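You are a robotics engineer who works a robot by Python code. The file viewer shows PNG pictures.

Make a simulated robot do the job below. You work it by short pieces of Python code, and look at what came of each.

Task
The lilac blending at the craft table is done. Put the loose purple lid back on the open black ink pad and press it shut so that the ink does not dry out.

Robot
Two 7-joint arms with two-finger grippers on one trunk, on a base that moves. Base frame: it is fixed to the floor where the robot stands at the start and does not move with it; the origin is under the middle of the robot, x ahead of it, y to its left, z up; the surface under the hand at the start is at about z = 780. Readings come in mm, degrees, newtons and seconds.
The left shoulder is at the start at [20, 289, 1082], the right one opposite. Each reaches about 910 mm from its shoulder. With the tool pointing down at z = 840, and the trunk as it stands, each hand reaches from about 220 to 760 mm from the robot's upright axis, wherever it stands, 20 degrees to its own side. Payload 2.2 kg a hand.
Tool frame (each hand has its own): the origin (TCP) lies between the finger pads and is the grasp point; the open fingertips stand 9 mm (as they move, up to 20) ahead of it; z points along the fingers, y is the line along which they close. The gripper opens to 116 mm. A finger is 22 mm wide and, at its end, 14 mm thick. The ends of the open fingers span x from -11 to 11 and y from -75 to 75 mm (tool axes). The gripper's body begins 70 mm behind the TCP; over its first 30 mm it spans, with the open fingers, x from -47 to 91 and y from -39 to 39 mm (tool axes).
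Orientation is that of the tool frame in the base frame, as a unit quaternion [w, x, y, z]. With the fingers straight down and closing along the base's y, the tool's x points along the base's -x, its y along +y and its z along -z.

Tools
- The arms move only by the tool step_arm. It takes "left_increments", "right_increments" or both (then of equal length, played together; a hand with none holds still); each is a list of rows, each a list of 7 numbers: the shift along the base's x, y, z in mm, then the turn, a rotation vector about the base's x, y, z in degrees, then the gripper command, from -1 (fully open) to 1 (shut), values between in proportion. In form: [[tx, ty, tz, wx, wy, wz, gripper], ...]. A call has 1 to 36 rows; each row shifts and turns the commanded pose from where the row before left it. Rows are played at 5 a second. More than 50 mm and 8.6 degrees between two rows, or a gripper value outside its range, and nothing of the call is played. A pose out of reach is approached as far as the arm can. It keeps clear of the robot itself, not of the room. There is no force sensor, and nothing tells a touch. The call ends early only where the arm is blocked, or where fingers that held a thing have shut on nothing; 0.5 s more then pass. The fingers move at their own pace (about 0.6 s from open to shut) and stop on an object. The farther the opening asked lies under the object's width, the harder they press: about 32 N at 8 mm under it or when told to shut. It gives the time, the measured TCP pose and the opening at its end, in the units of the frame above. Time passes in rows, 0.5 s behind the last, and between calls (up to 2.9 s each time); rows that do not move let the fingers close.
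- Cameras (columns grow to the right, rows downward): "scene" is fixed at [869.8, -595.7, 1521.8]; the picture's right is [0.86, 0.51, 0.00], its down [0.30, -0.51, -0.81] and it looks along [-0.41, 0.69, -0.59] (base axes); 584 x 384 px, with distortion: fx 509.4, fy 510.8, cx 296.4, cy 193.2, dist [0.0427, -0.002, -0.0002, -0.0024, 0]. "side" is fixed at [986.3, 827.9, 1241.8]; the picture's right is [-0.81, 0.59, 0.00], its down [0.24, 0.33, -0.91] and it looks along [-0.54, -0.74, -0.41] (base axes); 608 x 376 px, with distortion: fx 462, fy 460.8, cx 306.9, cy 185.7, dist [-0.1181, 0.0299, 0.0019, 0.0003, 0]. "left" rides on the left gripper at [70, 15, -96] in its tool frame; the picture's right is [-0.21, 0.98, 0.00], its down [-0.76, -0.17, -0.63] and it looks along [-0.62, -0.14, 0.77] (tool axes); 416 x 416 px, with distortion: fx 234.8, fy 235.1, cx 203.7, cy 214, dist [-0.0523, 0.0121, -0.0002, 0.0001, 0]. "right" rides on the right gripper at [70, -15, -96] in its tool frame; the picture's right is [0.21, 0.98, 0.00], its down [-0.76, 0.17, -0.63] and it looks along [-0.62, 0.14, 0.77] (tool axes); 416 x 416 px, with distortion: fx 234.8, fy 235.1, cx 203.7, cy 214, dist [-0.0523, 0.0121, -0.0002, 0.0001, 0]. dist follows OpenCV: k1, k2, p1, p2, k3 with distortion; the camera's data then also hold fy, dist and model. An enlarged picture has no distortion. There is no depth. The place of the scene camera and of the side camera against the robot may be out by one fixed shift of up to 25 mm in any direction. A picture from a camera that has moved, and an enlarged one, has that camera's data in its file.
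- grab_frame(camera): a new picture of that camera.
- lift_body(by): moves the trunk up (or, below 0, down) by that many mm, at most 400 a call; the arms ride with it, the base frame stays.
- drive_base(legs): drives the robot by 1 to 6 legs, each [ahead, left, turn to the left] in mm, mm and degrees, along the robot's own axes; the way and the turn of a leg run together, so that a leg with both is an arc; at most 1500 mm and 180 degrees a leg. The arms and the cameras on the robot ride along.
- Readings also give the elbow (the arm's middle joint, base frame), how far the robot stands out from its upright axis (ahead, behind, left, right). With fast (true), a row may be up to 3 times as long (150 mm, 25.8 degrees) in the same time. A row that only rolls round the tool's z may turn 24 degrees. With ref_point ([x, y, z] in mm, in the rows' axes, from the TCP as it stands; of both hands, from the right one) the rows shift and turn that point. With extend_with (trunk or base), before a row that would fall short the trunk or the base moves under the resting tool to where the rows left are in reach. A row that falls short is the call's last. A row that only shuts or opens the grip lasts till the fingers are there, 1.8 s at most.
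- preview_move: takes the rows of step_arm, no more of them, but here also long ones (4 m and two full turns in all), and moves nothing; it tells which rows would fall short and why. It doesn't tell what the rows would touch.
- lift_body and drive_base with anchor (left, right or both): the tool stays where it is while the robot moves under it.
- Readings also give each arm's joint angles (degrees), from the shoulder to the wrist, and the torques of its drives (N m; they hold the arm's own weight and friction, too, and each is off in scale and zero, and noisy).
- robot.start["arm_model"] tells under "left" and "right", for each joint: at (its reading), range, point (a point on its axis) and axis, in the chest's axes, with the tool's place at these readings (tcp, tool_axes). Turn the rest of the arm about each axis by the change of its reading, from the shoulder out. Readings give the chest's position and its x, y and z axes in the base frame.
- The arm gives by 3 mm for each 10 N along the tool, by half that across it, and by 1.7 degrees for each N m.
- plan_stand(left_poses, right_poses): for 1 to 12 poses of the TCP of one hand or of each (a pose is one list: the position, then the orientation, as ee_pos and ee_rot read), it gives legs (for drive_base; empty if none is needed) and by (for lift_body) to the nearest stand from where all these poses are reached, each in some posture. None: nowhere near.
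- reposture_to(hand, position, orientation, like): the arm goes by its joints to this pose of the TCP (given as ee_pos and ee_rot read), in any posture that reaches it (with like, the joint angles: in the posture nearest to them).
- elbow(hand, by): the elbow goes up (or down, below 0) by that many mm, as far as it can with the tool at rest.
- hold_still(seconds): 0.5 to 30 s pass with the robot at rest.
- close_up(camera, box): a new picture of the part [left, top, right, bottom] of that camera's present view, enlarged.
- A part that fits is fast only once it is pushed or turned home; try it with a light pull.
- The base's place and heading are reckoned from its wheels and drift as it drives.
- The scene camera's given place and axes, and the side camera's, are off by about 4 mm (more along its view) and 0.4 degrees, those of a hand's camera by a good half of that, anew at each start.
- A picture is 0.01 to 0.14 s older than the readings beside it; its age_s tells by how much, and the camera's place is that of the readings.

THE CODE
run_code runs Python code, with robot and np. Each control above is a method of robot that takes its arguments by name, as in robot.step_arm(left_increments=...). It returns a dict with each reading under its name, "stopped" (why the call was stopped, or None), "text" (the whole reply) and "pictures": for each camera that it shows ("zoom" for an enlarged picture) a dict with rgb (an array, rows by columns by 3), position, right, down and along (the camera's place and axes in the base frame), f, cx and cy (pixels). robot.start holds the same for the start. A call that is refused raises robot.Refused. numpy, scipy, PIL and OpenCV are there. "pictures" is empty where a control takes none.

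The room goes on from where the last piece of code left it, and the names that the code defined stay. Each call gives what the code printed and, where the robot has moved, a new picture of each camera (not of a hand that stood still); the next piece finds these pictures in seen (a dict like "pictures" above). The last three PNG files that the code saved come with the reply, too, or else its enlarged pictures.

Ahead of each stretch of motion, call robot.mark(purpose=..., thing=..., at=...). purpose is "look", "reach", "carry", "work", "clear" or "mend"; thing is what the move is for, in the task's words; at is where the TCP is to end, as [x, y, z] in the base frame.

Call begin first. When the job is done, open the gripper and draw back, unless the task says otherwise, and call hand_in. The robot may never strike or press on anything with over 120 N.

Request:
begin()

```text
The code runs in /workdir/runs/start0.
time_s: 0.0
left_ee_pos: [339.1, 407.2, 1008.8]
left_ee_rot: [-0.001, 0.0, 1.0, 0.0]
left_grip_width: 114.5
left_joint angles: [169.8, -3.4, -24.5, 127.9, 10.4, -44.6, -31.2]
left_joint torques: [7.9, -3.74, -0.63, -5.51, -0.1, -0.06, -0.05]
left_elbow: [113.8, 276.5, 1436.6]
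right_ee_pos: [415.9, -395.4, 1005.2]
right_ee_rot: [0.0, -0.001, 1.0, 0.0]
right_grip_width: 114.5
right_joint angles: [140.8, 64.1, 50.8, 115.2, 111.4, 89.0, -136.3]
right_joint torques: [10.25, -8.25, 8.5, -3.45, 0.07, 0.02, -0.13]
right_elbow: [150.6, -605.2, 1209.9]
trunk travel left (down, up): [-226.0, 264.0]
robot x, y, heading: [-2.1, -0.9, 0.1]
stands out: [471.0, 274.0, 483.0, 688.0]
chest position: [4.0, -1.8, 1082.0]
chest axes: [[1.0, 0.0, -0.0028], [0.0, 1.0, 0.0013], [0.0028, -0.0013, 1.0]]
at 0 s; pictures: scene, right, left, side
```

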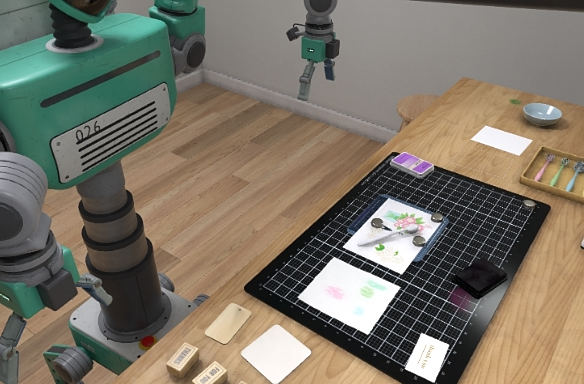

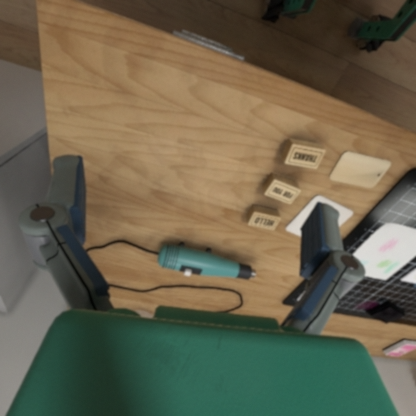

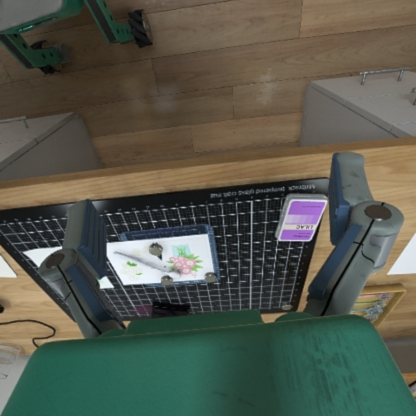

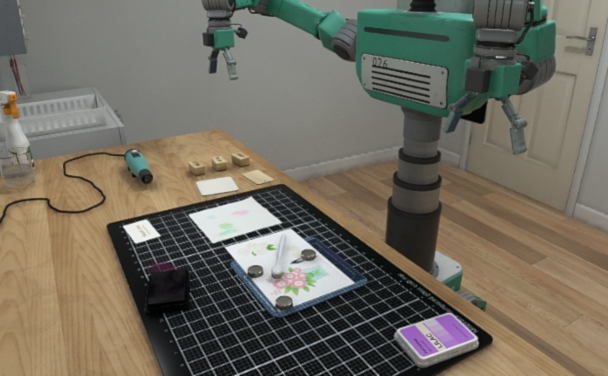

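```python
from PIL import Image
import cv2
print(robot.start.keys())
for k,v in robot.start['pictures'].items():
    print(k,{a:(b if a!='rgb' else b.shape) for a,b in v.items()})
def cu(cam,box,name):
    r=robot.close_up(camera=cam,box=box)
    p=r['pictures']['zoom']
    Image.fromarray(p['rgb']).save(name)
    print({a:(b if a!='rgb' else b.shape) for a,b in p.items()})
    return p
Z={}
Z['sc_lid']=cu('scene',[380,135,450,190],'sc_lid.png')
Z['sc_pad']=cu('scene',[440,245,520,310],'sc_pad.png')
Z['sd_pad']=cu('side',[125,250,210,325],'sd_pad.png')
```

```text
dict_keys(['stopped', 'text', 'time_s', 'left_ee_pos', 'left_ee_rot', 'left_grip_width', 'left_joint angles', 'left_joint torques', 'left_elbow', 'right_ee_pos', 'right_ee_rot', 'right_grip_width', 'right_joint angles', 'right_joint torques', 'right_elbow', 'trunk travel left (down, up)', 'robot x, y, heading', 'stands out', 'chest position', 'chest axes', 'pictures', 'arm_model'])
scene {'position': array([ 869.8, -595.7, 1521.8]), 'right': array([0.8596, 0.5109, 0.    ]), 'down': array([ 0.3024, -0.5088, -0.8061]), 'along': array([-0.4118,  0.6929, -0.5918]), 'f': 509.4, 'cx': 296.4, 'cy': 193.2, 'fy': 510.8, 'dist': array([ 0.0427, -0.002 , -0.0002, -0.0024,  0.    ]), 'model': 'radial', 'age_s': 0.089, 'rgb': (384, 584, 3)}
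right {'position': array([ 346.6, -411. , 1101. ]), 'right': array([-0.2145,  0.9767,  0.001 ]), 'down': array([0.7568, 0.1655, 0.6323]), 'along': array([ 0.6175,  0.1364, -0.7747]), 'f': 234.8, 'cx': 203.7, 'cy': 214.0, 'fy': 235.1, 'dist': array([-0.0523,  0.0121, -0.0002,  0.0001,  0.    ]), 'model': 'radial', 'age_s': 0.073, 'rgb': (416, 416, 3)}
left {'position': array([ 270.3,  422.6, 1106.1]), 'right': array([2.153e-01, 9.765e-01, 4.000e-04]), 'down': array([ 0.7569, -0.1671,  0.6318]), 'along': array([ 0.6171, -0.1358, -0.7751]), 'f': 234.8, 'cx': 203.7, 'cy': 214.0, 'fy': 235.1, 'dist': array([-0.0523,  0.0121, -0.0002,  0.0001,  0.    ]), 'model': 'radial', 'age_s': 0.104, 'rgb': (416, 416, 3)}
side {'position': array([ 986.3,  827.9, 1241.8]), 'right': array([-0.8097,  0.5868,  0.    ]), 'down': array([ 0.2397,  0.3308, -0.9128]), 'along': array([-0.5356, -0.7391, -0.4085]), 'f': 462.0, 'cx': 306.9, 'cy': 185.7, 'fy': 460.8, 'dist': array([-0.1181,  0.0299,  0.0019,  0.0003,  0.    ]), 'model': 'radial', 'age_s': 0.096, 'rgb': (376, 608, 3)}
{'position': array([ 869.8, -595.7, 1521.8]), 'right': array([0.8596, 0.5109, 0.    ]), 'down': array([ 0.3024, -0.5088, -0.8061]), 'along': array([-0.4118,  0.6929, -0.5918]), 'f': 3579.7, 'cx': -540.3, 'cy': 407.6, 'age_s': 0.089, 'rgb': (385, 584, 3)}
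{'position': array([ 869.8, -595.7, 1521.8]), 'right': array([0.8596, 0.5109, 0.    ]), 'down': array([ 0.3024, -0.5088, -0.8061]), 'along': array([-0.4118,  0.6929, -0.5918]), 'f': 3032.8, 'cx': -796.3, 'cy': -305.7, 'age_s': 0.089, 'rgb': (385, 584, 3)}
{'position': array([ 986.3,  827.9, 1241.8]), 'right': array([-0.8097,  0.5868,  0.    ]), 'down': array([ 0.2397,  0.3308, -0.9128]), 'along': array([-0.5356, -0.7391, -0.4085]), 'f': 2219.1, 'cx': 987.7, 'cy': -311.6, 'age_s': 0.096, 'rgb': (378, 608, 3)}
at 0 s; pictures: sc_lid.png, sc_pad.png, sd_pad.png
```

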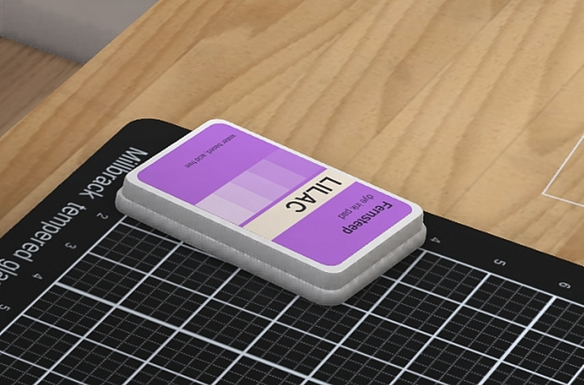

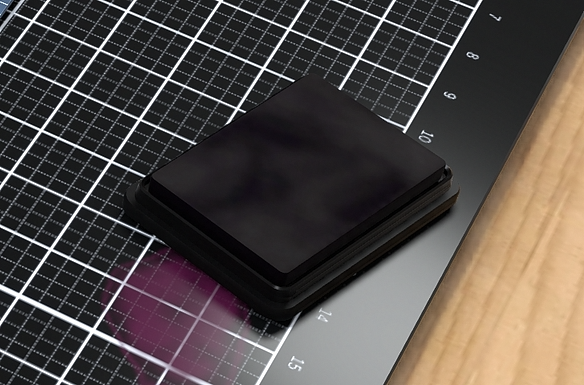

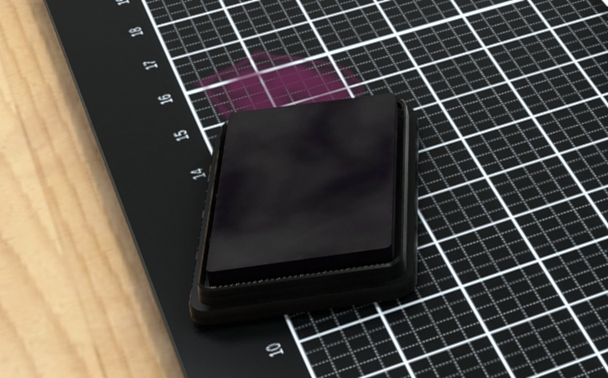

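```python
Z['sd_lid']=cu('side',[385,300,490,375],'sd_lid.png')
Z['l_lid']=cu('left',[265,180,340,255],'l_lid.png')
def bright(p,name,g=0.5,s=2):
    a=(255*(p['rgb']/255.)**g).astype(np.uint8)
    a=cv2.resize(a,None,fx=s,fy=s,interpolation=cv2.INTER_CUBIC)
    Image.fromarray(a).save(name)
bright(Z['sc_pad'],'sc_pad_b.png')
```

```text
{'position': array([ 986.3,  827.9, 1241.8]), 'right': array([-0.8097,  0.5868,  0.    ]), 'down': array([ 0.2397,  0.3308, -0.9128]), 'along': array([-0.5356, -0.7391, -0.4085]), 'f': 2154.2, 'cx': -322.6, 'cy': -539.1, 'age_s': 0.096, 'rgb': (378, 608, 3)}
{'position': array([ 270.3,  422.6, 1106.1]), 'right': array([2.153e-01, 9.765e-01, 4.000e-04]), 'down': array([ 0.7569, -0.1671,  0.6318]), 'along': array([ 0.6171, -0.1358, -0.7751]), 'f': 1264.0, 'cx': -331.2, 'cy': 188.5, 'age_s': 0.104, 'rgb': (416, 416, 3)}
at 0 s; pictures: sd_lid.png, l_lid.png, sc_pad_b.png
```

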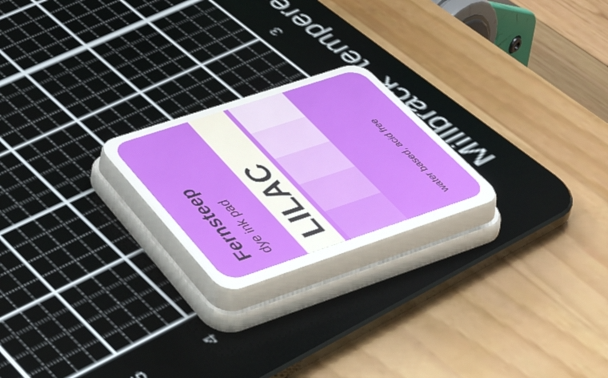

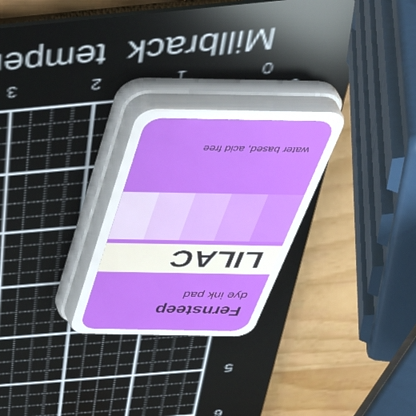

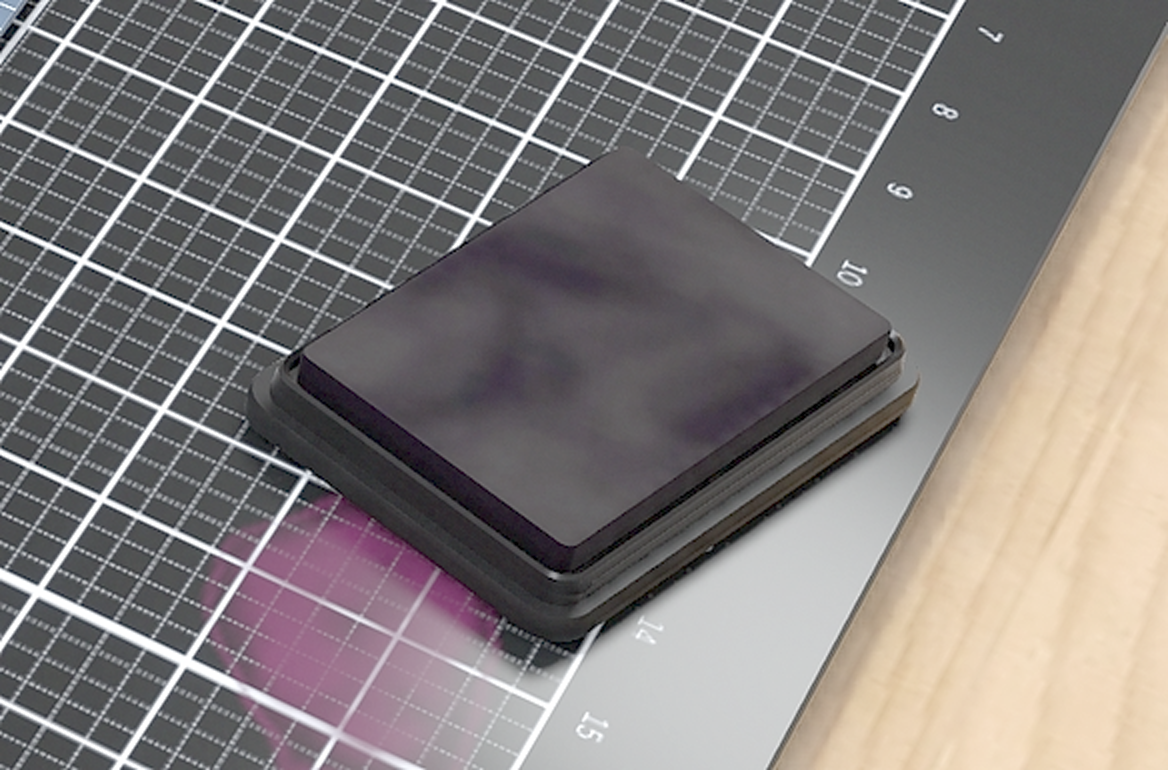

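```python
def Rof(p): 
    R=np.array([p['right'],p['down'],p['along']],float)
    U,S,Vt=np.linalg.svd(R); return U@Vt
def proj(p,X):
    X=np.asarray(X,float)
    c=(X-p['position'])@Rof(p).T
    x=c[...,0]/c[...,2]; y=c[...,1]/c[...,2]
    if 'dist' in p:
        k1,k2,p1,p2,k3=p['dist']; r2=x*x+y*y
        s=1+k1*r2+k2*r2**2+k3*r2**3
        x,y=x*s+2*p1*x*y+p2*(r2+2*x*x), y*s+p1*(r2+2*y*y)+2*p2*x*y
    return np.stack([p['f']*x+p['cx'],p.get('fy',p['f'])*y+p['cy']],-1)
def ray(p,uv):
    uv=np.asarray(uv,float).reshape(-1,2)
    K=np.array([[p['f'],0,p['cx']],[0,p.get('fy',p['f']),p['cy']],[0,0,1]])
    if 'dist' in p:
        n=cv2.undistortPointsIter(uv.reshape(-1,1,2),K,np.array(p['dist'],float),None,None,(3,50,1e-9)).reshape(-1,2)
    else: n=(uv-K[:2,2])/np.diag(K)[:2]
    d=np.c_[n,np.ones(len(n))]@Rof(p)
    return d/np.linalg.norm(d,axis=1,keepdims=True)
def onz(p,uv,z):
    d=ray(p,uv); t=(z-p['position'][2])/d[:,2]
    return p['position']+d*t[:,None]
def tri(obs):
    A=np.zeros((3,3));b=np.zeros(3);L=[]
    for p,uv in obs:
        d=ray(p,uv)[0];M=np.eye(3)-np.outer(d,d);A+=M;b+=M@p['position'];L.append((M,p['position']))
    X=np.linalg.solve(A,b)
    return X,[round(float(np.linalg.norm(M@(X-o))),1) for M,o in L]
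def ortho(p,x0,x1,y0,y1,z,s):
    # picture: up = +x, left = +y
    xs=np.arange(x1,x0,-1/s); ys=np.arange(y1,y0,-1/s)
    X=np.stack([*np.meshgrid(xs,ys,indexing='ij'),np.full((len(xs),len(ys)),z)],-1)
    uv=proj(p,X).astype(np.float32)
    return cv2.remap(p['rgb'],uv[...,0],uv[...,1],cv2.INTER_CUBIC)
P0=robot.start['pictures']
np.set_printoptions(precision=2,suppress=True,linewidth=150)
for k in ['scene','side','left']:
    Image.fromarray(ortho(P0[k],300,850,-250,500,783,1.5)).save(f'o_{k}.png')
print(tri([(Z['sc_lid'],(290,205)),(Z['sd_lid'],(256,173)),(Z['l_lid'],(180,259))]))
print(tri([(Z['sc_lid'],(290,205)),(Z['sd_lid'],(256,173))]))
```

```text
(array([567.83, 526.61, 799.09]), [6.9, 6.9, 8.9])
(array([561.39, 529.06, 791.75]), [1.6, 1.6])
at 0 s; pictures: o_scene.png, o_side.png, o_left.png
```

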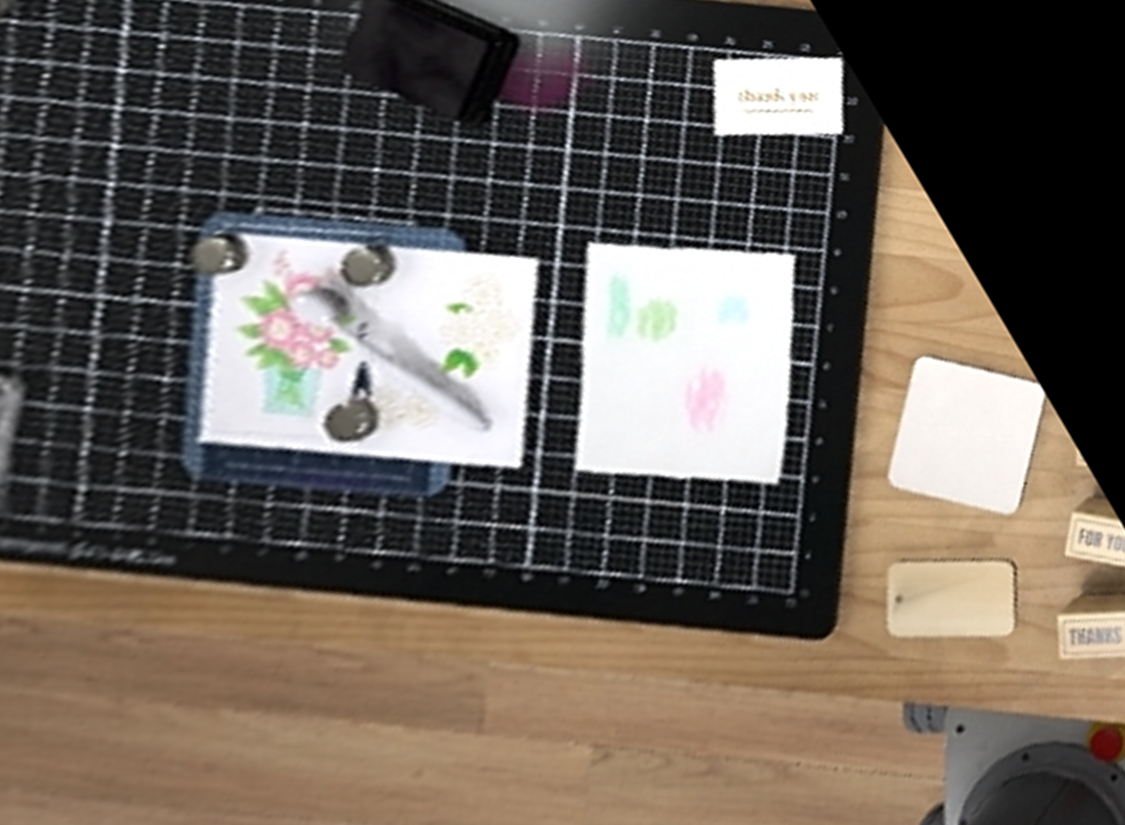

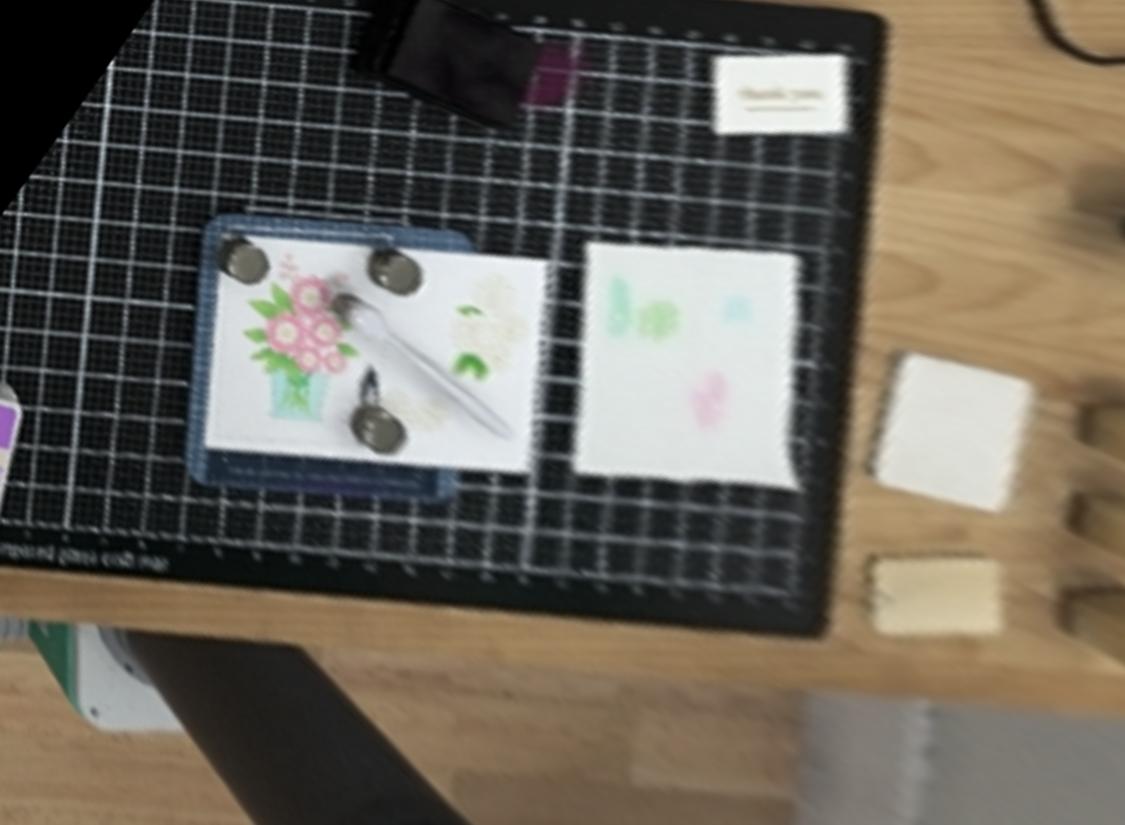

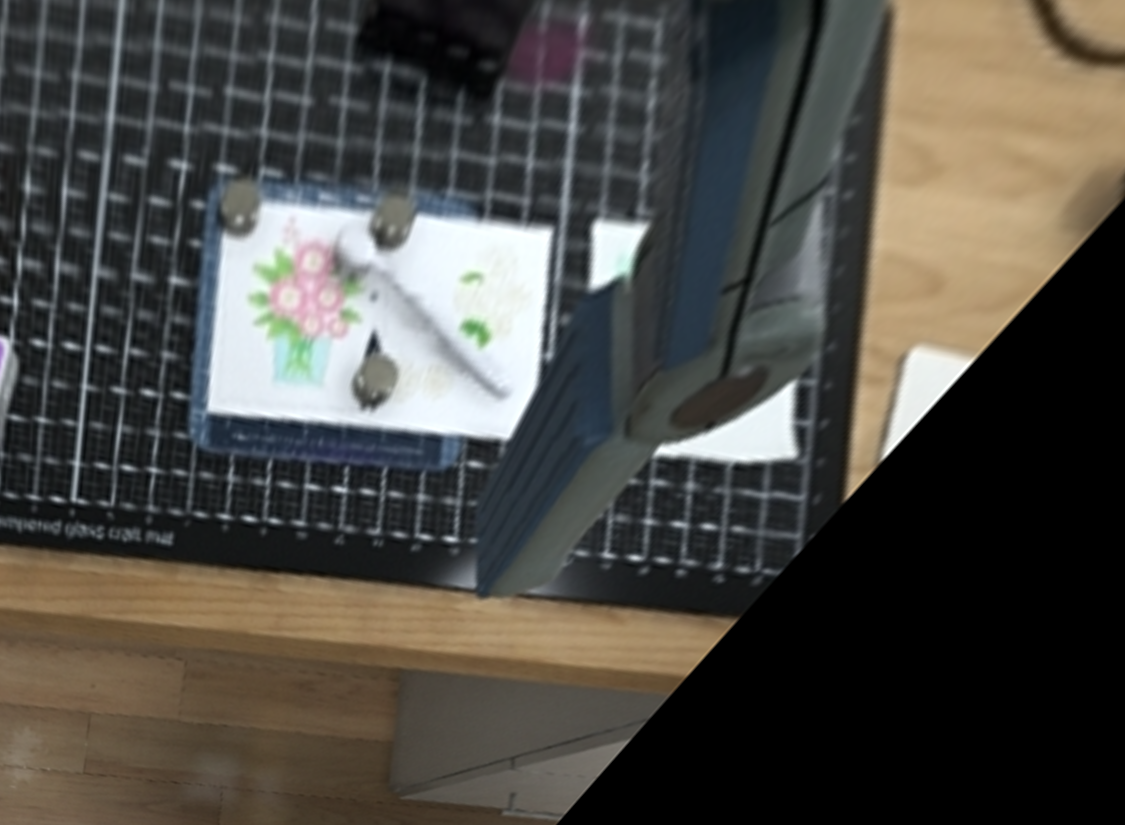

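```python
from scipy.optimize import least_squares
from scipy.spatial.transform import Rotation as Rot
def zoom(cam,box):
    return robot.close_up(camera=cam,box=[int(b) for b in box])['pictures']['zoom']
T={'scene':[],'side':[],'left':[],'right':[]}
for b in [(360,140,480,220),(440,170,560,250),(320,190,440,270),(420,230,540,310),(240,240,360,320),(380,290,500,370),(290,300,410,380)]:
    T['scene'].append(zoom('scene',b))
for b in [(100,200,240,288),(220,180,360,268),(120,285,260,373),(240,285,380,373),(340,240,480,328),(360,288,500,376)]:
    T['side'].append(zoom('side',b))
for b in [(210,175,330,295),(100,185,220,305),(200,230,310,340),(0,200,100,300),(100,240,200,340)]:
    T['left'].append(zoom('left',b))
for b in [(336,165,416,245),(330,250,416,336)]:
    T['right'].append(zoom('right',b))
# mat frame: a (0..14, +x), b (0..23, -y)
def matpt(m,a,b,z=0):
    ox,oy,oz,th,pa,pb=m
    c,s=np.cos(np.radians(th)),np.sin(np.radians(th))
    a=np.asarray(a,float)*pa;b=-np.asarray(b,float)*pb
    return np.stack([ox+c*a-s*b,oy+s*a+c*b,oz+z+0*a],-1)
def mortho(ps,m,s=40):
    A,B=np.meshgrid(np.arange(16,-2,-1/s),np.arange(-2,25,1/s),indexing='ij')
    X=matpt(m,A,B); out=np.zeros(A.shape+(3,),np.uint8)
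    for p in ps:
        uv=proj(p,X).astype(np.float32);h,w=p['rgb'].shape[:2]
        ok=(uv[...,0]>1)&(uv[...,0]<w-2)&(uv[...,1]>1)&(uv[...,1]<h-2)
        im=cv2.remap(p['rgb'],uv[...,0],uv[...,1],cv2.INTER_LINEAR); out[ok]=im[ok]
    for a in range(15):
        for b in range(24):
            cv2.circle(out,(int((b+2)*s),int((16-a)*s)),2,(255,0,0),-1)
    return out
M0={'scene':[511.8,548,783,-5.6,25.1,25.1],'side':[510,556,783,-5.6,25.4,25.4],'left':[525,550,783,-5.6,25.4,25.2]}
for k in M0: Image.fromarray(mortho(T[k],M0[k])).save(f'm_{k}.png')
```

```text
at 0 s; pictures: m_scene.png, m_side.png, m_left.png
```

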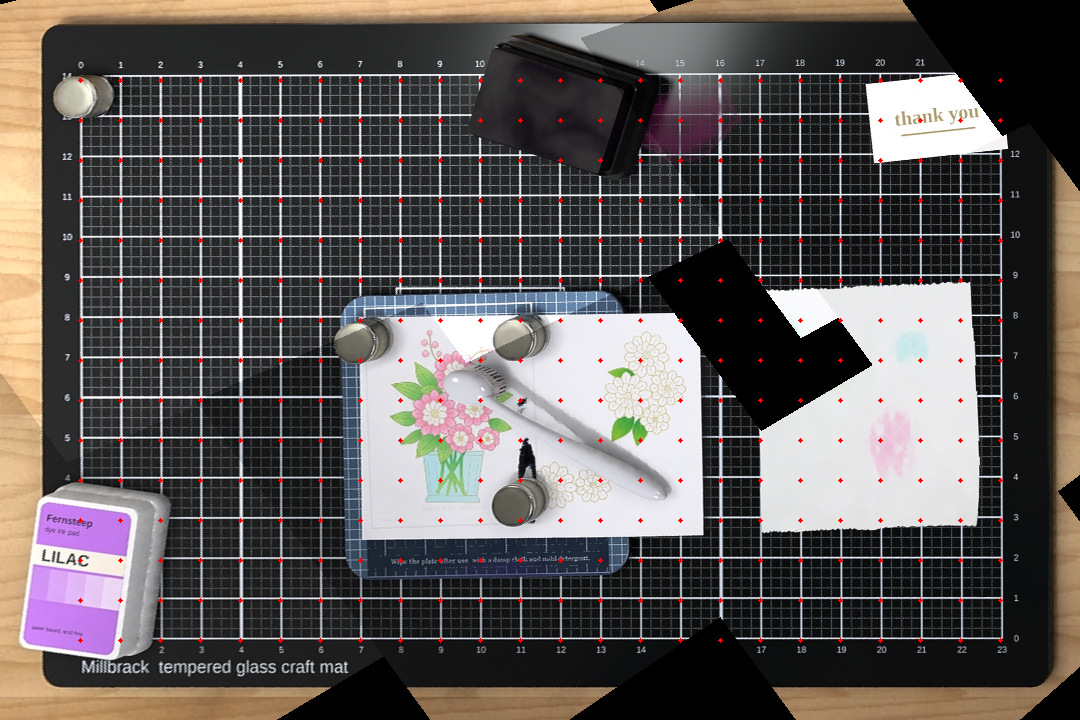

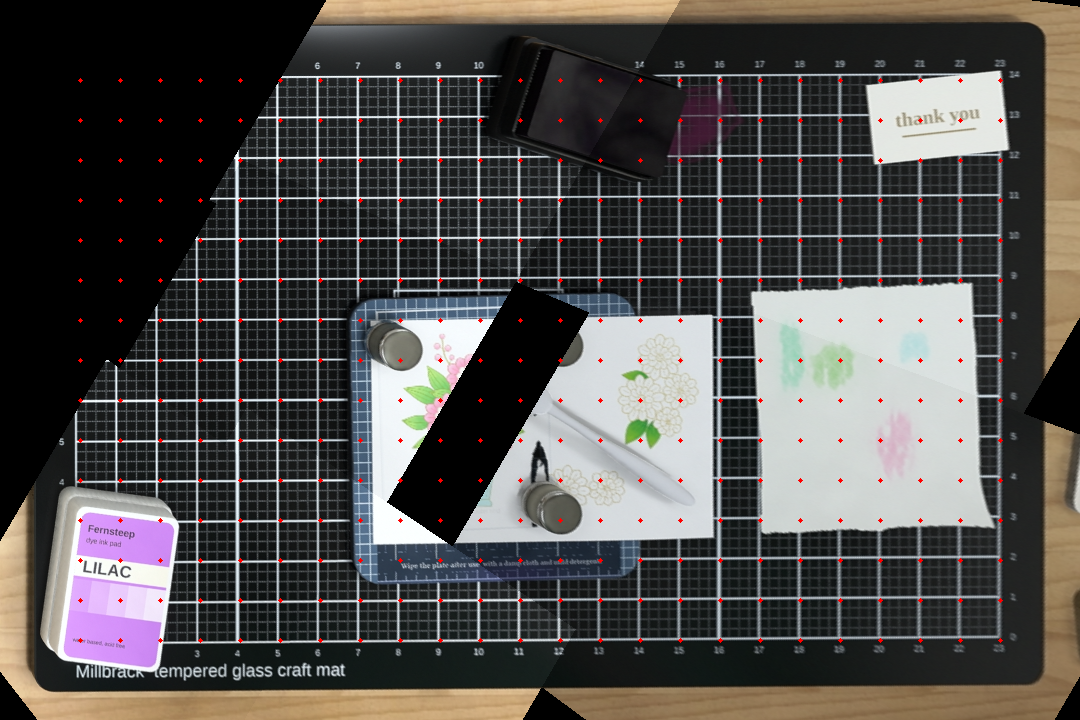

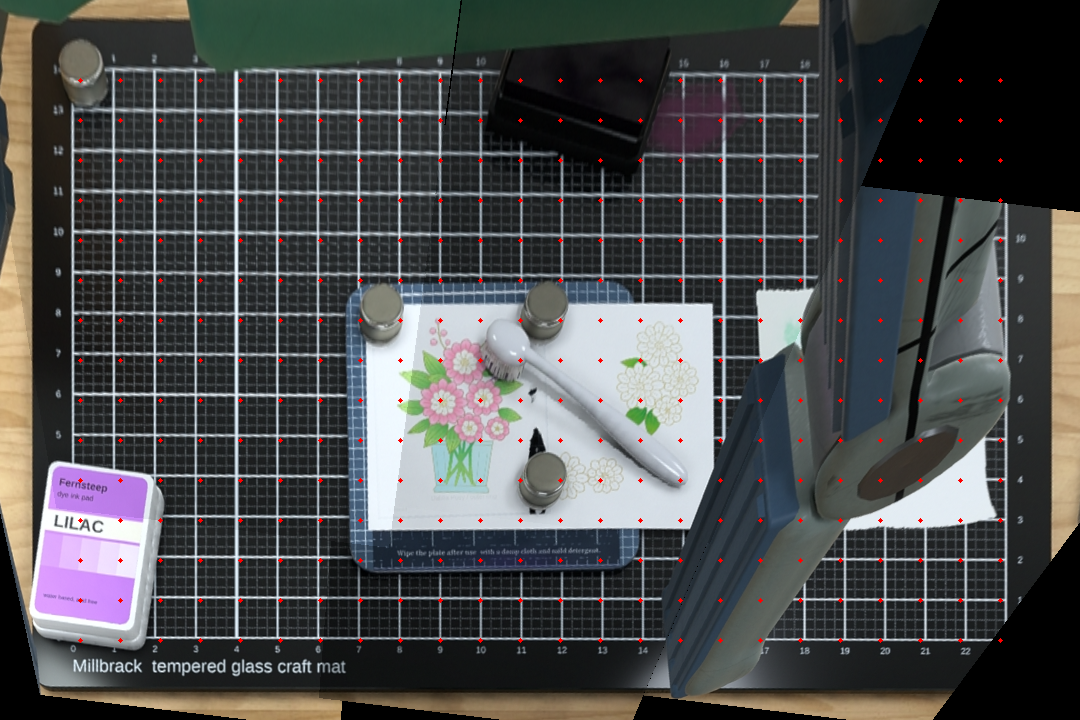

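```python
def excl(a,b):
    if 6.2<b<16.3 and 1.3<a<9.2: return True
    if 16.5<b<23.1 and 2.4<a<9.3: return True
    if b>19.3 and a>11.6: return True
    if 9.5<b<16.8 and a>11.3: return True
    if b<2.8 and a<4.8: return True
    if b<1.3 and a>12.7: return True
    return False
def detect(p,m,rng=0.36,thr=0.6,ex=excl):
    s=80; h,w=p['rgb'].shape[:2]; g=p['rgb'].astype(np.float32).mean(-1)
    tw=int(0.3*s); yy,xx=np.mgrid[-tw:tw+1,-tw:tw+1]
    tpl=np.maximum(np.exp(-(xx/3.)**2),np.exp(-(yy/3.)**2)).astype(np.float32)
    n=tw+int(rng*s); out=[]
    for a in range(1,14):
        for b in range(1,23):
            if ex and ex(a,b): continue
            c=matpt(m,a,b)
            if (c-p['position'])@p['along']<10: continue
            u=proj(p,c)
            if not(0<u[0]<w and 0<u[1]<h): continue
            A,B=np.meshgrid(a+np.arange(-n,n+1)/s,b+np.arange(-n,n+1)/s,indexing='ij')
            uv=proj(p,matpt(m,A,B)).astype(np.float32)
            if uv.min()<1 or uv[...,0].max()>w-2 or uv[...,1].max()>h-2: continue
            im=cv2.remap(g,uv[...,0],uv[...,1],cv2.INTER_CUBIC)
            r=cv2.matchTemplate(im,tpl,cv2.TM_CCOEFF_NORMED)
            i,j=np.unravel_index(r.argmax(),r.shape)
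            if r[i,j]<thr or i in(0,r.shape[0]-1) or j in (0,r.shape[1]-1): continue
            di=0.5*(r[i-1,j]-r[i+1,j])/(r[i-1,j]-2*r[i,j]+r[i+1,j]); dj=0.5*(r[i,j-1]-r[i,j+1])/(r[i,j-1]-2*r[i,j]+r[i,j+1])
            aa=a+(i+di+tw-n)/s; bb=b+(j+dj+tw-n)/s
            out.append((a,b,*proj(p,matpt(m,aa,bb)),r[i,j]))
    return np.array(out).reshape(-1,5)
M0['right']=[525,552,778,-5.6,25.4,25.4]
Image.fromarray(mortho(T['right'],M0['right'])).save('m_right.png')
D={k:[detect(p,M0[k]) for p in T[k]] for k in T}
print({k:[len(d) for d in D[k]] for k in D})
def adj(p,c):
    q=dict(p); R=Rot.from_rotvec(np.radians(c[3:6])).as_matrix()
    q['position']=p['position']+c[:3]
    for n in('right','down','along'): q[n]=R@p[n]
    return q
mref=[520,555,780,-5.6,25.4,25.4]
for k in ['scene','side','left']:
    def res(c):
        m=list(mref); m[4]*=1+c[6]
        return np.concatenate([(proj(adj(p,c),matpt(m,d[:,0],d[:,1]))-d[:,2:4]).ravel() for p,d in zip(T[k],D[k])])
    r=least_squares(res,np.zeros(7),loss='soft_l1',f_scale=0.5)
    print(k,r.x[:6],r.x[6],np.median(abs(r.fun)),r.fun.std())
```

```text
{'scene': [44, 45, 11, 20, 12, 15, 4], 'side': [27, 18, 18, 27, 15, 9], 'left': [56, 31, 64, 9, 22], 'right': [1, 13]}
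scene [ 3.61 -6.17 -2.97  0.32 -0.12 -0.23] 1.355173286694194e-05 0.03478604358207349 0.047695244351987874
side [ 9.03 -6.45 -9.93 -0.2   0.18 -0.19] 2.7768401060912334e-05 0.04122680515797583 0.06686068861295563
left [-3.76  4.06 -5.86 -0.28  0.1  -0.04] -0.0001625013417585886 0.0278819732903699 0.04425166539495883
at 0 s; pictures: m_right.png
```

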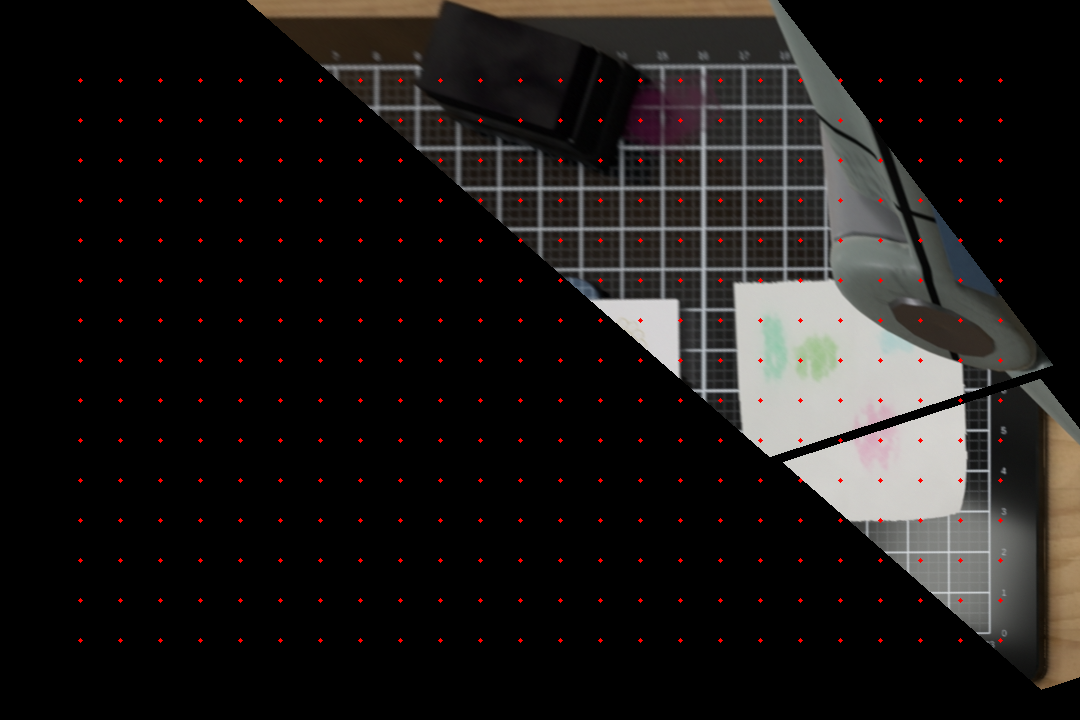

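```python
M0['right']=[524,552,785,-5.6,25.4,25.4]
D['right']=[detect(p,M0['right']) for p in T['right']]
print([len(d) for d in D['right']])
names=['scene','side','left','right']
def res(x,fix=None):
    m=[*x[:4],x[4],x[4]]; sh=x[5:8]; out=[]
    for i,k in enumerate(names):
        c=x[8+6*i:14+6*i]
        out+= [(proj(adj(p,c),matpt(m,d[:,0],d[:,1]))-d[:,2:4]).ravel()/0.1 for p,d in zip(T[k],D[k])]
        if i<2: out+=[(c[:3]-sh)/3,c[3:]/0.25]
        else: out+=[c[:3]/1.5,c[3:]/0.17]
    out.append(sh/15)
    if fix: out.append([(x[4]-fix)/0.001])
    return np.concatenate(out)
for fix in (None,25.4):
    r=least_squares(res,np.r_[524,552,785,-5.6,25.4,np.zeros(27)],args=(fix,))
    print(r.x[:8],r.cost);print(r.x[8:].reshape(4,6)); print(np.sqrt(np.diag(np.linalg.inv(r.jac.T@r.jac)))[:5])
MAT=[*r.x[:4],25.4,25.4]; C={k:r.x[8+6*i:14+6*i] for i,k in enumerate(names)}
Z['l_pad']=zoom('left',[135,275,205,345]); Z['r_pad']=zoom('right',[346,275,416,345])
bright(Z['sd_pad'],'sd_pad_b.png');bright(Z['l_pad'],'l_pad_b.png');bright(Z['r_pad'],'r_pad_b.png')
```

```text
[0, 17]
[524.64 551.87 784.19  -5.33  25.4   12.76  -7.38  -2.2 ] 131.15864670457586
[[13.61 -7.7   1.24  0.32 -0.12  0.03]
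 [12.43 -7.37 -5.73 -0.2   0.17  0.08]
 [ 1.45 -0.26 -1.68 -0.28  0.1   0.23]
 [-1.57  0.33  1.7  -0.14 -0.11 -0.03]]
[1.34 1.51 1.24 0.07 0.05]
[524.63 551.85 784.2   -5.33  25.4   12.74  -7.39  -2.22] 131.15891942227302
[[13.58 -7.67  1.22  0.32 -0.12  0.03]
 [12.4  -7.41 -5.74 -0.2   0.17  0.08]
 [ 1.45 -0.28 -1.68 -0.28  0.1   0.23]
 [-1.58  0.35  1.7  -0.14 -0.11 -0.03]]
[1.28 1.1  1.07 0.07 0.  ]
at 0 s; pictures: sd_pad_b.png, l_pad_b.png, r_pad_b.png
```

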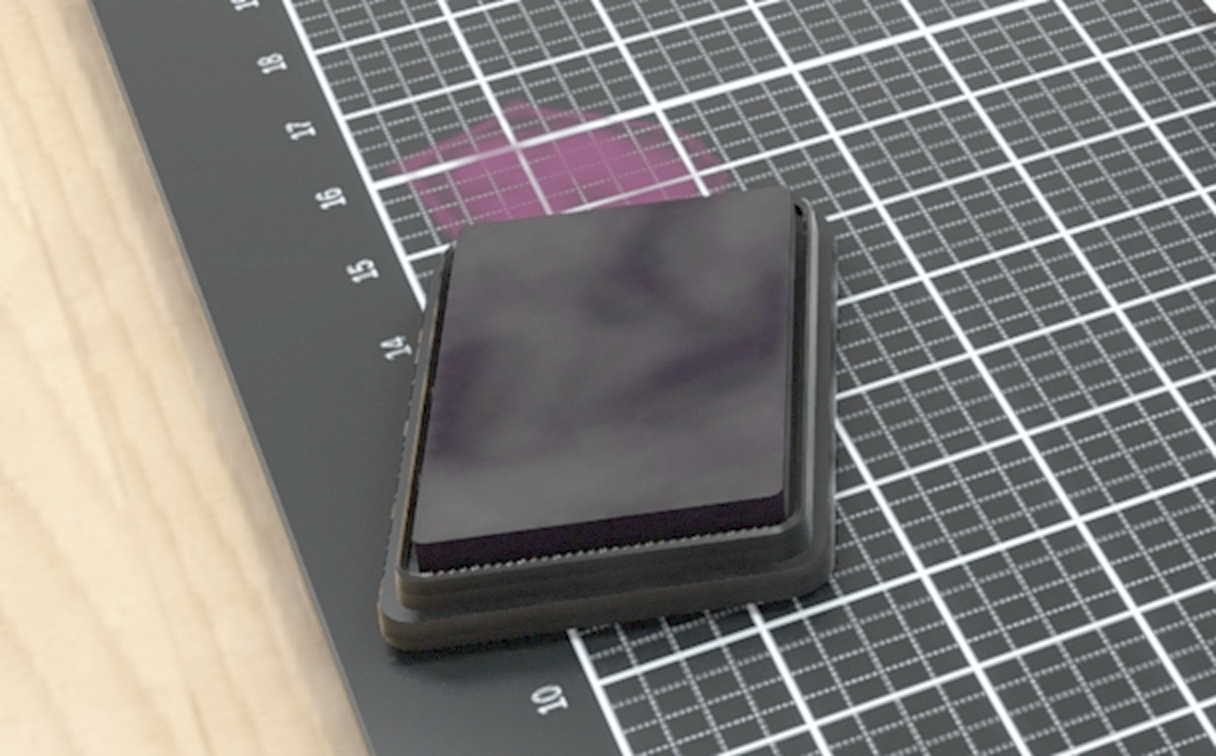

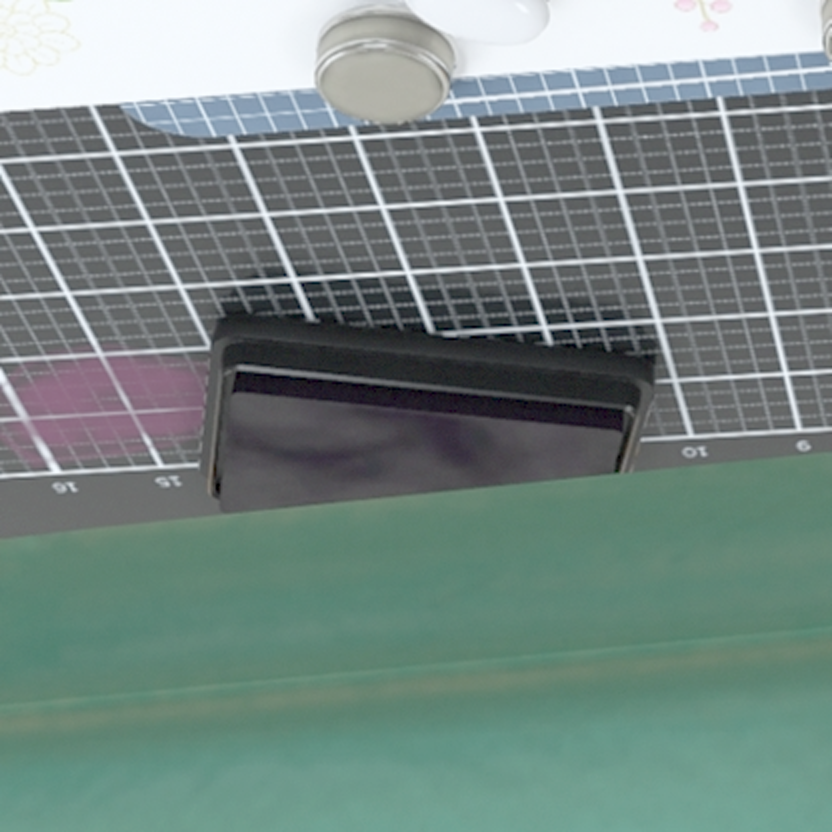

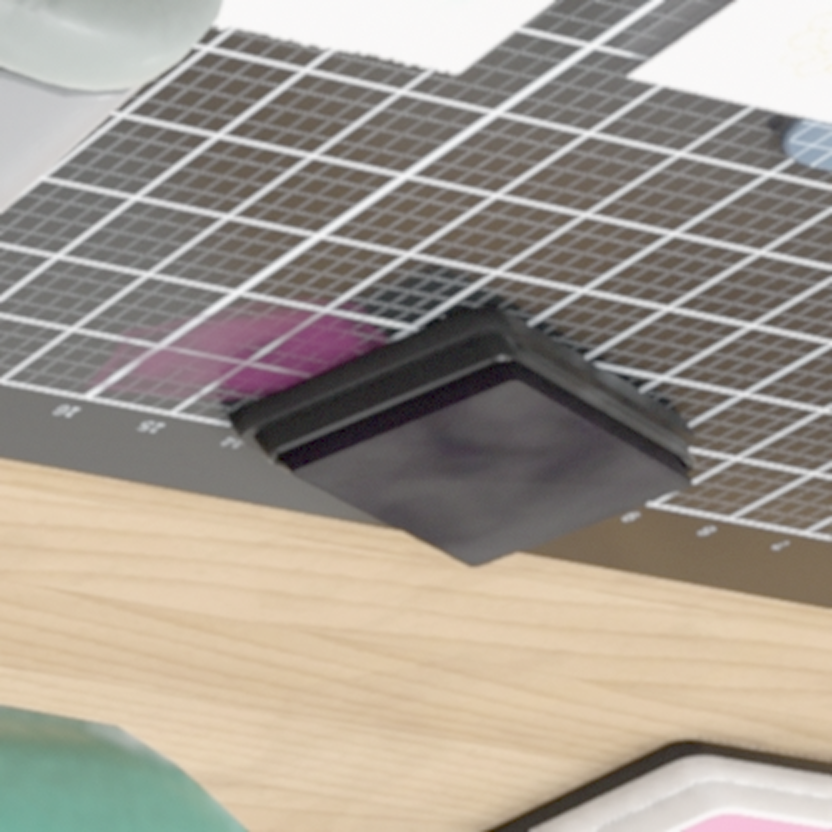

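```python
cam_of={'sc':'scene','sd':'side','l':'left','r':'right'}
A={k:adj(v,C[cam_of[k.split('_')[0]]]) for k,v in Z.items()}
h=lambda u:(np.array(u)+0.5)/2-0.5
pc=[]
for a,b in [((298,350),(793,185)),((570,549),(461,224)),((896,325),(413,545)),((627,142),(783,494))]:
    X,e=tri([(A['sc_pad'],h(a)),(A['sd_pad'],h(b))]);print(X,e);pc.append(X)
pc=np.array(pc);print(pc.mean(0))
for i in range(4):
    d=pc[(i+1)%4]-pc[i];print(np.linalg.norm(d),np.degrees(np.arctan2(d[1],d[0])))
# lid: height of label by photo consistency
for z in np.arange(796,806,0.5):
    ims=[ortho(A[k],535,600,505,545,z,4).astype(float)[...,1] for k in('sc_lid','sd_lid','l_lid')]
    print(z,[round(np.corrcoef(ims[i].ravel(),ims[j].ravel())[0,1],3) for i,j in((0,1),(0,2),(1,2))])
```

```text
[787.31 180.46 799.85] [0.1, 0.1]
[837.8 158.8 800. ] [0.3, 0.3]
[871.56 238.07 799.77] [0.2, 0.2]
[821.31 259.64 799.95] [0.3, 0.3]
[829.5  209.25 799.89]
54.94167142855953 -23.221382090931936
86.16063592000114 66.92892047374963
54.68574115468217 156.76789235539573
86.17035211324665 -113.24133797055563
796.0 [np.float64(0.776), np.float64(0.507), np.float64(0.465)]
796.5 [np.float64(0.753), np.float64(0.623), np.float64(0.536)]
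797.0 [np.float64(0.819), np.float64(0.818), np.float64(0.706)]
797.5 [np.float64(0.952), np.float64(0.965), np.float64(0.971)]
798.0 [np.float64(0.72), np.float64(0.735), np.float64(0.774)]
798.5 [np.float64(0.726), np.float64(0.536), np.float64(0.545)]
799.0 [np.float64(0.735), np.float64(0.439), np.float64(0.451)]
799.5 [np.float64(0.699), np.float64(0.41), np.float64(0.418)]
800.0 [np.float64(0.711), np.float64(0.418), np.float64(0.424)]
800.5 [np.float64(0.714), np.float64(0.399), np.float64(0.391)]
801.0 [np.float64(0.699), np.float64(0.336), np.float64(0.342)]
801.5 [np.float64(0.728), np.float64(0.274), np.float64(0.297)]
802.0 [np.float64(0.671), np.float64(0.243), np.float64(0.26)]
802.5 [np.float64(0.633), np.float64(0.223), np.float64(0.236)]
803.0 [np.float64(0.624), np.float64(0.213), np.float64(0.212)]
803.5 [np.float64(0.596), np.float64(0.176), np.float64(0.173)]
804.0 [np.float64(0.567), np.float64(0.086), np.float64(0.099)]
804.5 [np.float64(0.593), np.float64(0.01), np.float64(0.047)]
805.0 [np.float64(0.565), np.float64(-0.048), np.float64(0.007)]
805.5 [np.float64(0.543), np.float64(-0.043), np.float64(-0.001)]
at 0 s; pictures: none, as the robot has not moved
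```

```python
def oortho(p,cx,cy,z,yaw,L=65,W=50,s=6):
    c,sn=np.cos(np.radians(yaw)),np.sin(np.radians(yaw))
    a,b=np.meshgrid(np.arange(L,-L,-1/s),np.arange(W,-W,-1/s),indexing='ij')
    X=np.stack([cx+c*a-sn*b,cy+sn*a+c*b,z+0*a],-1)
    uv=proj(p,X).astype(np.float32)
    return cv2.remap(p['rgb'],uv[...,0],uv[...,1],cv2.INTER_CUBIC),X
ims=[]
for k in('sc_lid','sd_lid','l_lid'):
    im,X=oortho(A[k],565,528,797.5,-13)
    f=im.astype(int); mk=((f[...,2]-f[...,1])>45).astype(np.uint8)
    mk=cv2.morphologyEx(mk,cv2.MORPH_OPEN,np.ones((3,3)))
    mk&=(f[...,0]>110).astype(np.uint8)
    print(k,cv2.minAreaRect(X[mk>0][:,:2].astype(np.float32)))
    ims.append(im)
Image.fromarray(np.hstack(ims)).save('lid_o.png')
```

```text
sc_lid ((568.4536743164062, 530.4556274414062), (57.39588928222656, 89.26702117919922), 76.621826171875)
sd_lid ((568.4043579101562, 530.8031005859375), (57.26836013793945, 89.21961975097656), 76.6808090209961)
l_lid ((568.4407348632812, 530.7640991210938), (57.19139099121094, 89.30607604980469), 76.65996551513672)
at 0 s; pictures: lid_o.png
```

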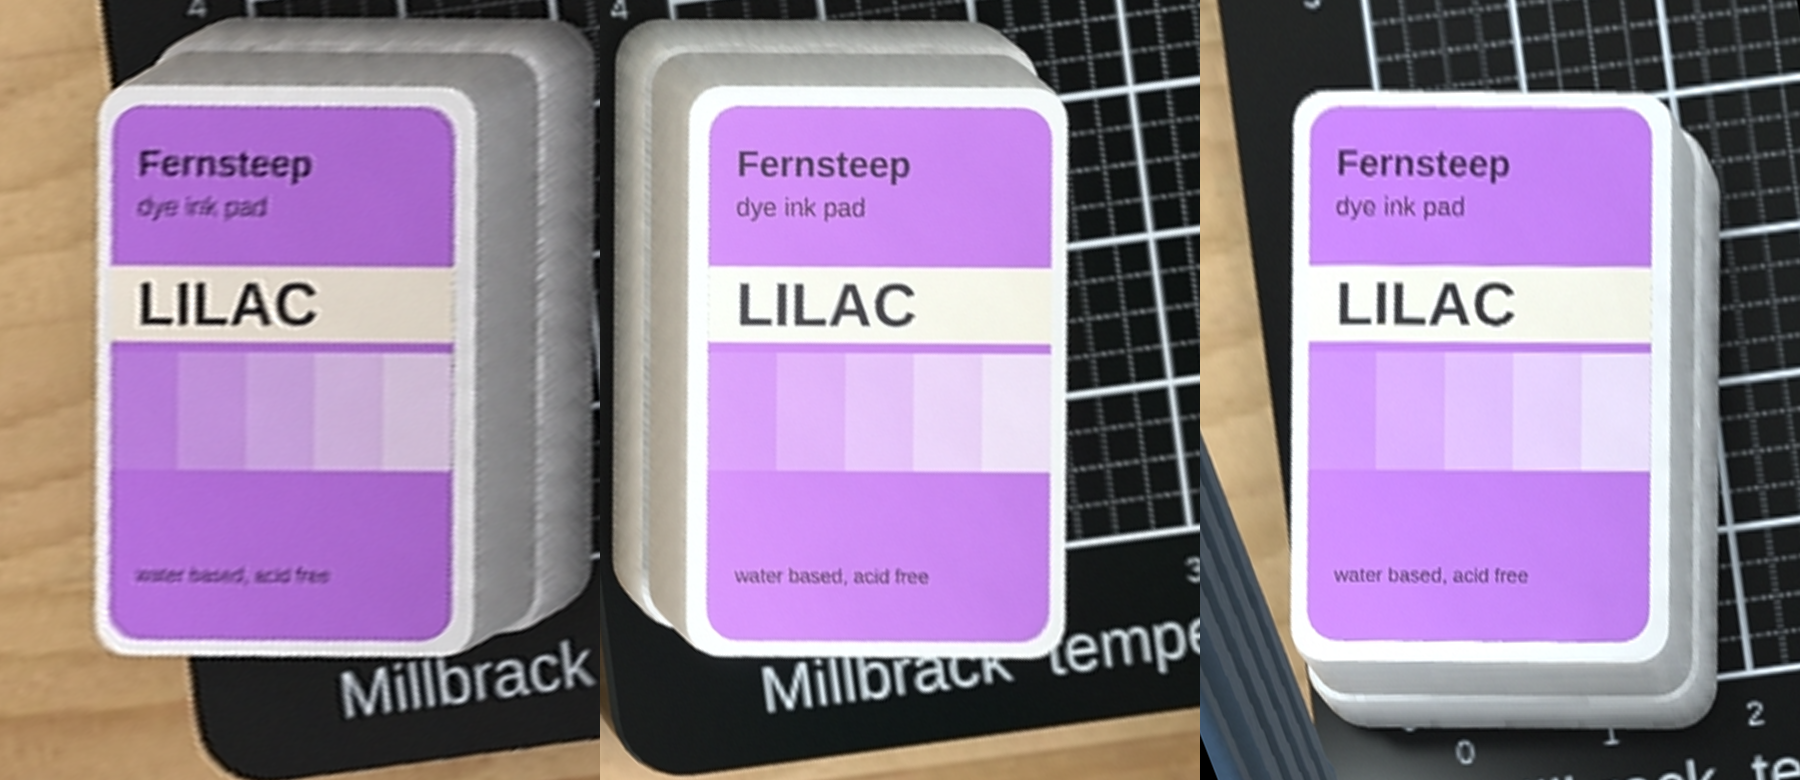

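```python
import json
print(json.dumps(robot.start['arm_model']['left'],default=lambda o:np.round(o,3).tolist()))
def Rtool(yaw): return Rot.from_euler('z',yaw,degrees=True)*Rot.from_quat([0,1,0,0])
def q_of(R): q=R.as_quat(); return [float(q[3]),*map(float,q[:3])]
def R_of(q): return Rot.from_quat([*q[1:],q[0]])
LID=np.array([568.4,530.7]);LY=-13.35;PAD=np.array([829.5,209.25]);PY=66.8
for y1,y2 in[(LY,PY),(LY,PY-180)]:
    r=robot.plan_stand(left_poses=[[*LID,803,*q_of(Rtool(y1))],[*LID,880,*q_of(Rtool(y1))],[*PAD,870,*q_of(Rtool(y2))],[*PAD,795,*q_of(Rtool(y2))]])
    print(r['text'])
Z['l_base']=zoom('left',[0,0,200,200]);bright(Z['l_base'],'a.png',0.7)
Z['r_base']=zoom('right',[160,0,416,256]);bright(Z['r_base'],'b.png',0.6)
Z['sc_base']=zoom('scene',[20,230,260,384]);bright(Z['sc_base'],'c.png',0.7)
```

```text
{"at": [169.84, -3.37, -24.54, 127.86, 10.43, -44.62, -31.19], "range": [[-66.0, 170.0], [-23.0, 147.0], [-147.0, 147.0], [2.0, 144.0], [-164.0, 164.0], [-115.0, 115.0], [-172.0, 172.0]], "point": [[17.0, 217.1, 0.8], [17.0, 290.0, 0.7], [35.9, 283.8, 108.1], [108.3, 282.1, 354.4], [194.8, 327.6, 299.8], [332.8, 410.4, 137.6], [333.1, 410.3, 82.6]], "axis": [[0.0, -1.0, 0.0013], [-0.9848, 0.0002, 0.1737], [-0.1734, 0.0575, -0.9832], [-0.3997, 0.9083, 0.1236], [-0.6042, -0.3624, 0.7096], [0.5179, -0.8554, 0.004], [-0.0047, 0.0019, 1.0]], "slides": [false, false, false, false, false, false, false], "tcp": [333.8, 410.0, -70.0], "tool_axes": [[-1.0, -0.0001, -0.0047], [-0.0001, 1.0, -0.0019], [0.0047, -0.0019, -1.0]]}
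legs: [[300.0, 75.0, 0.0]]
by: 0.0
legs: [[300.0, 75.0, 0.0]]
by: 0.0
at 0 s; pictures: scene, side, a.png, b.png, c.png
```

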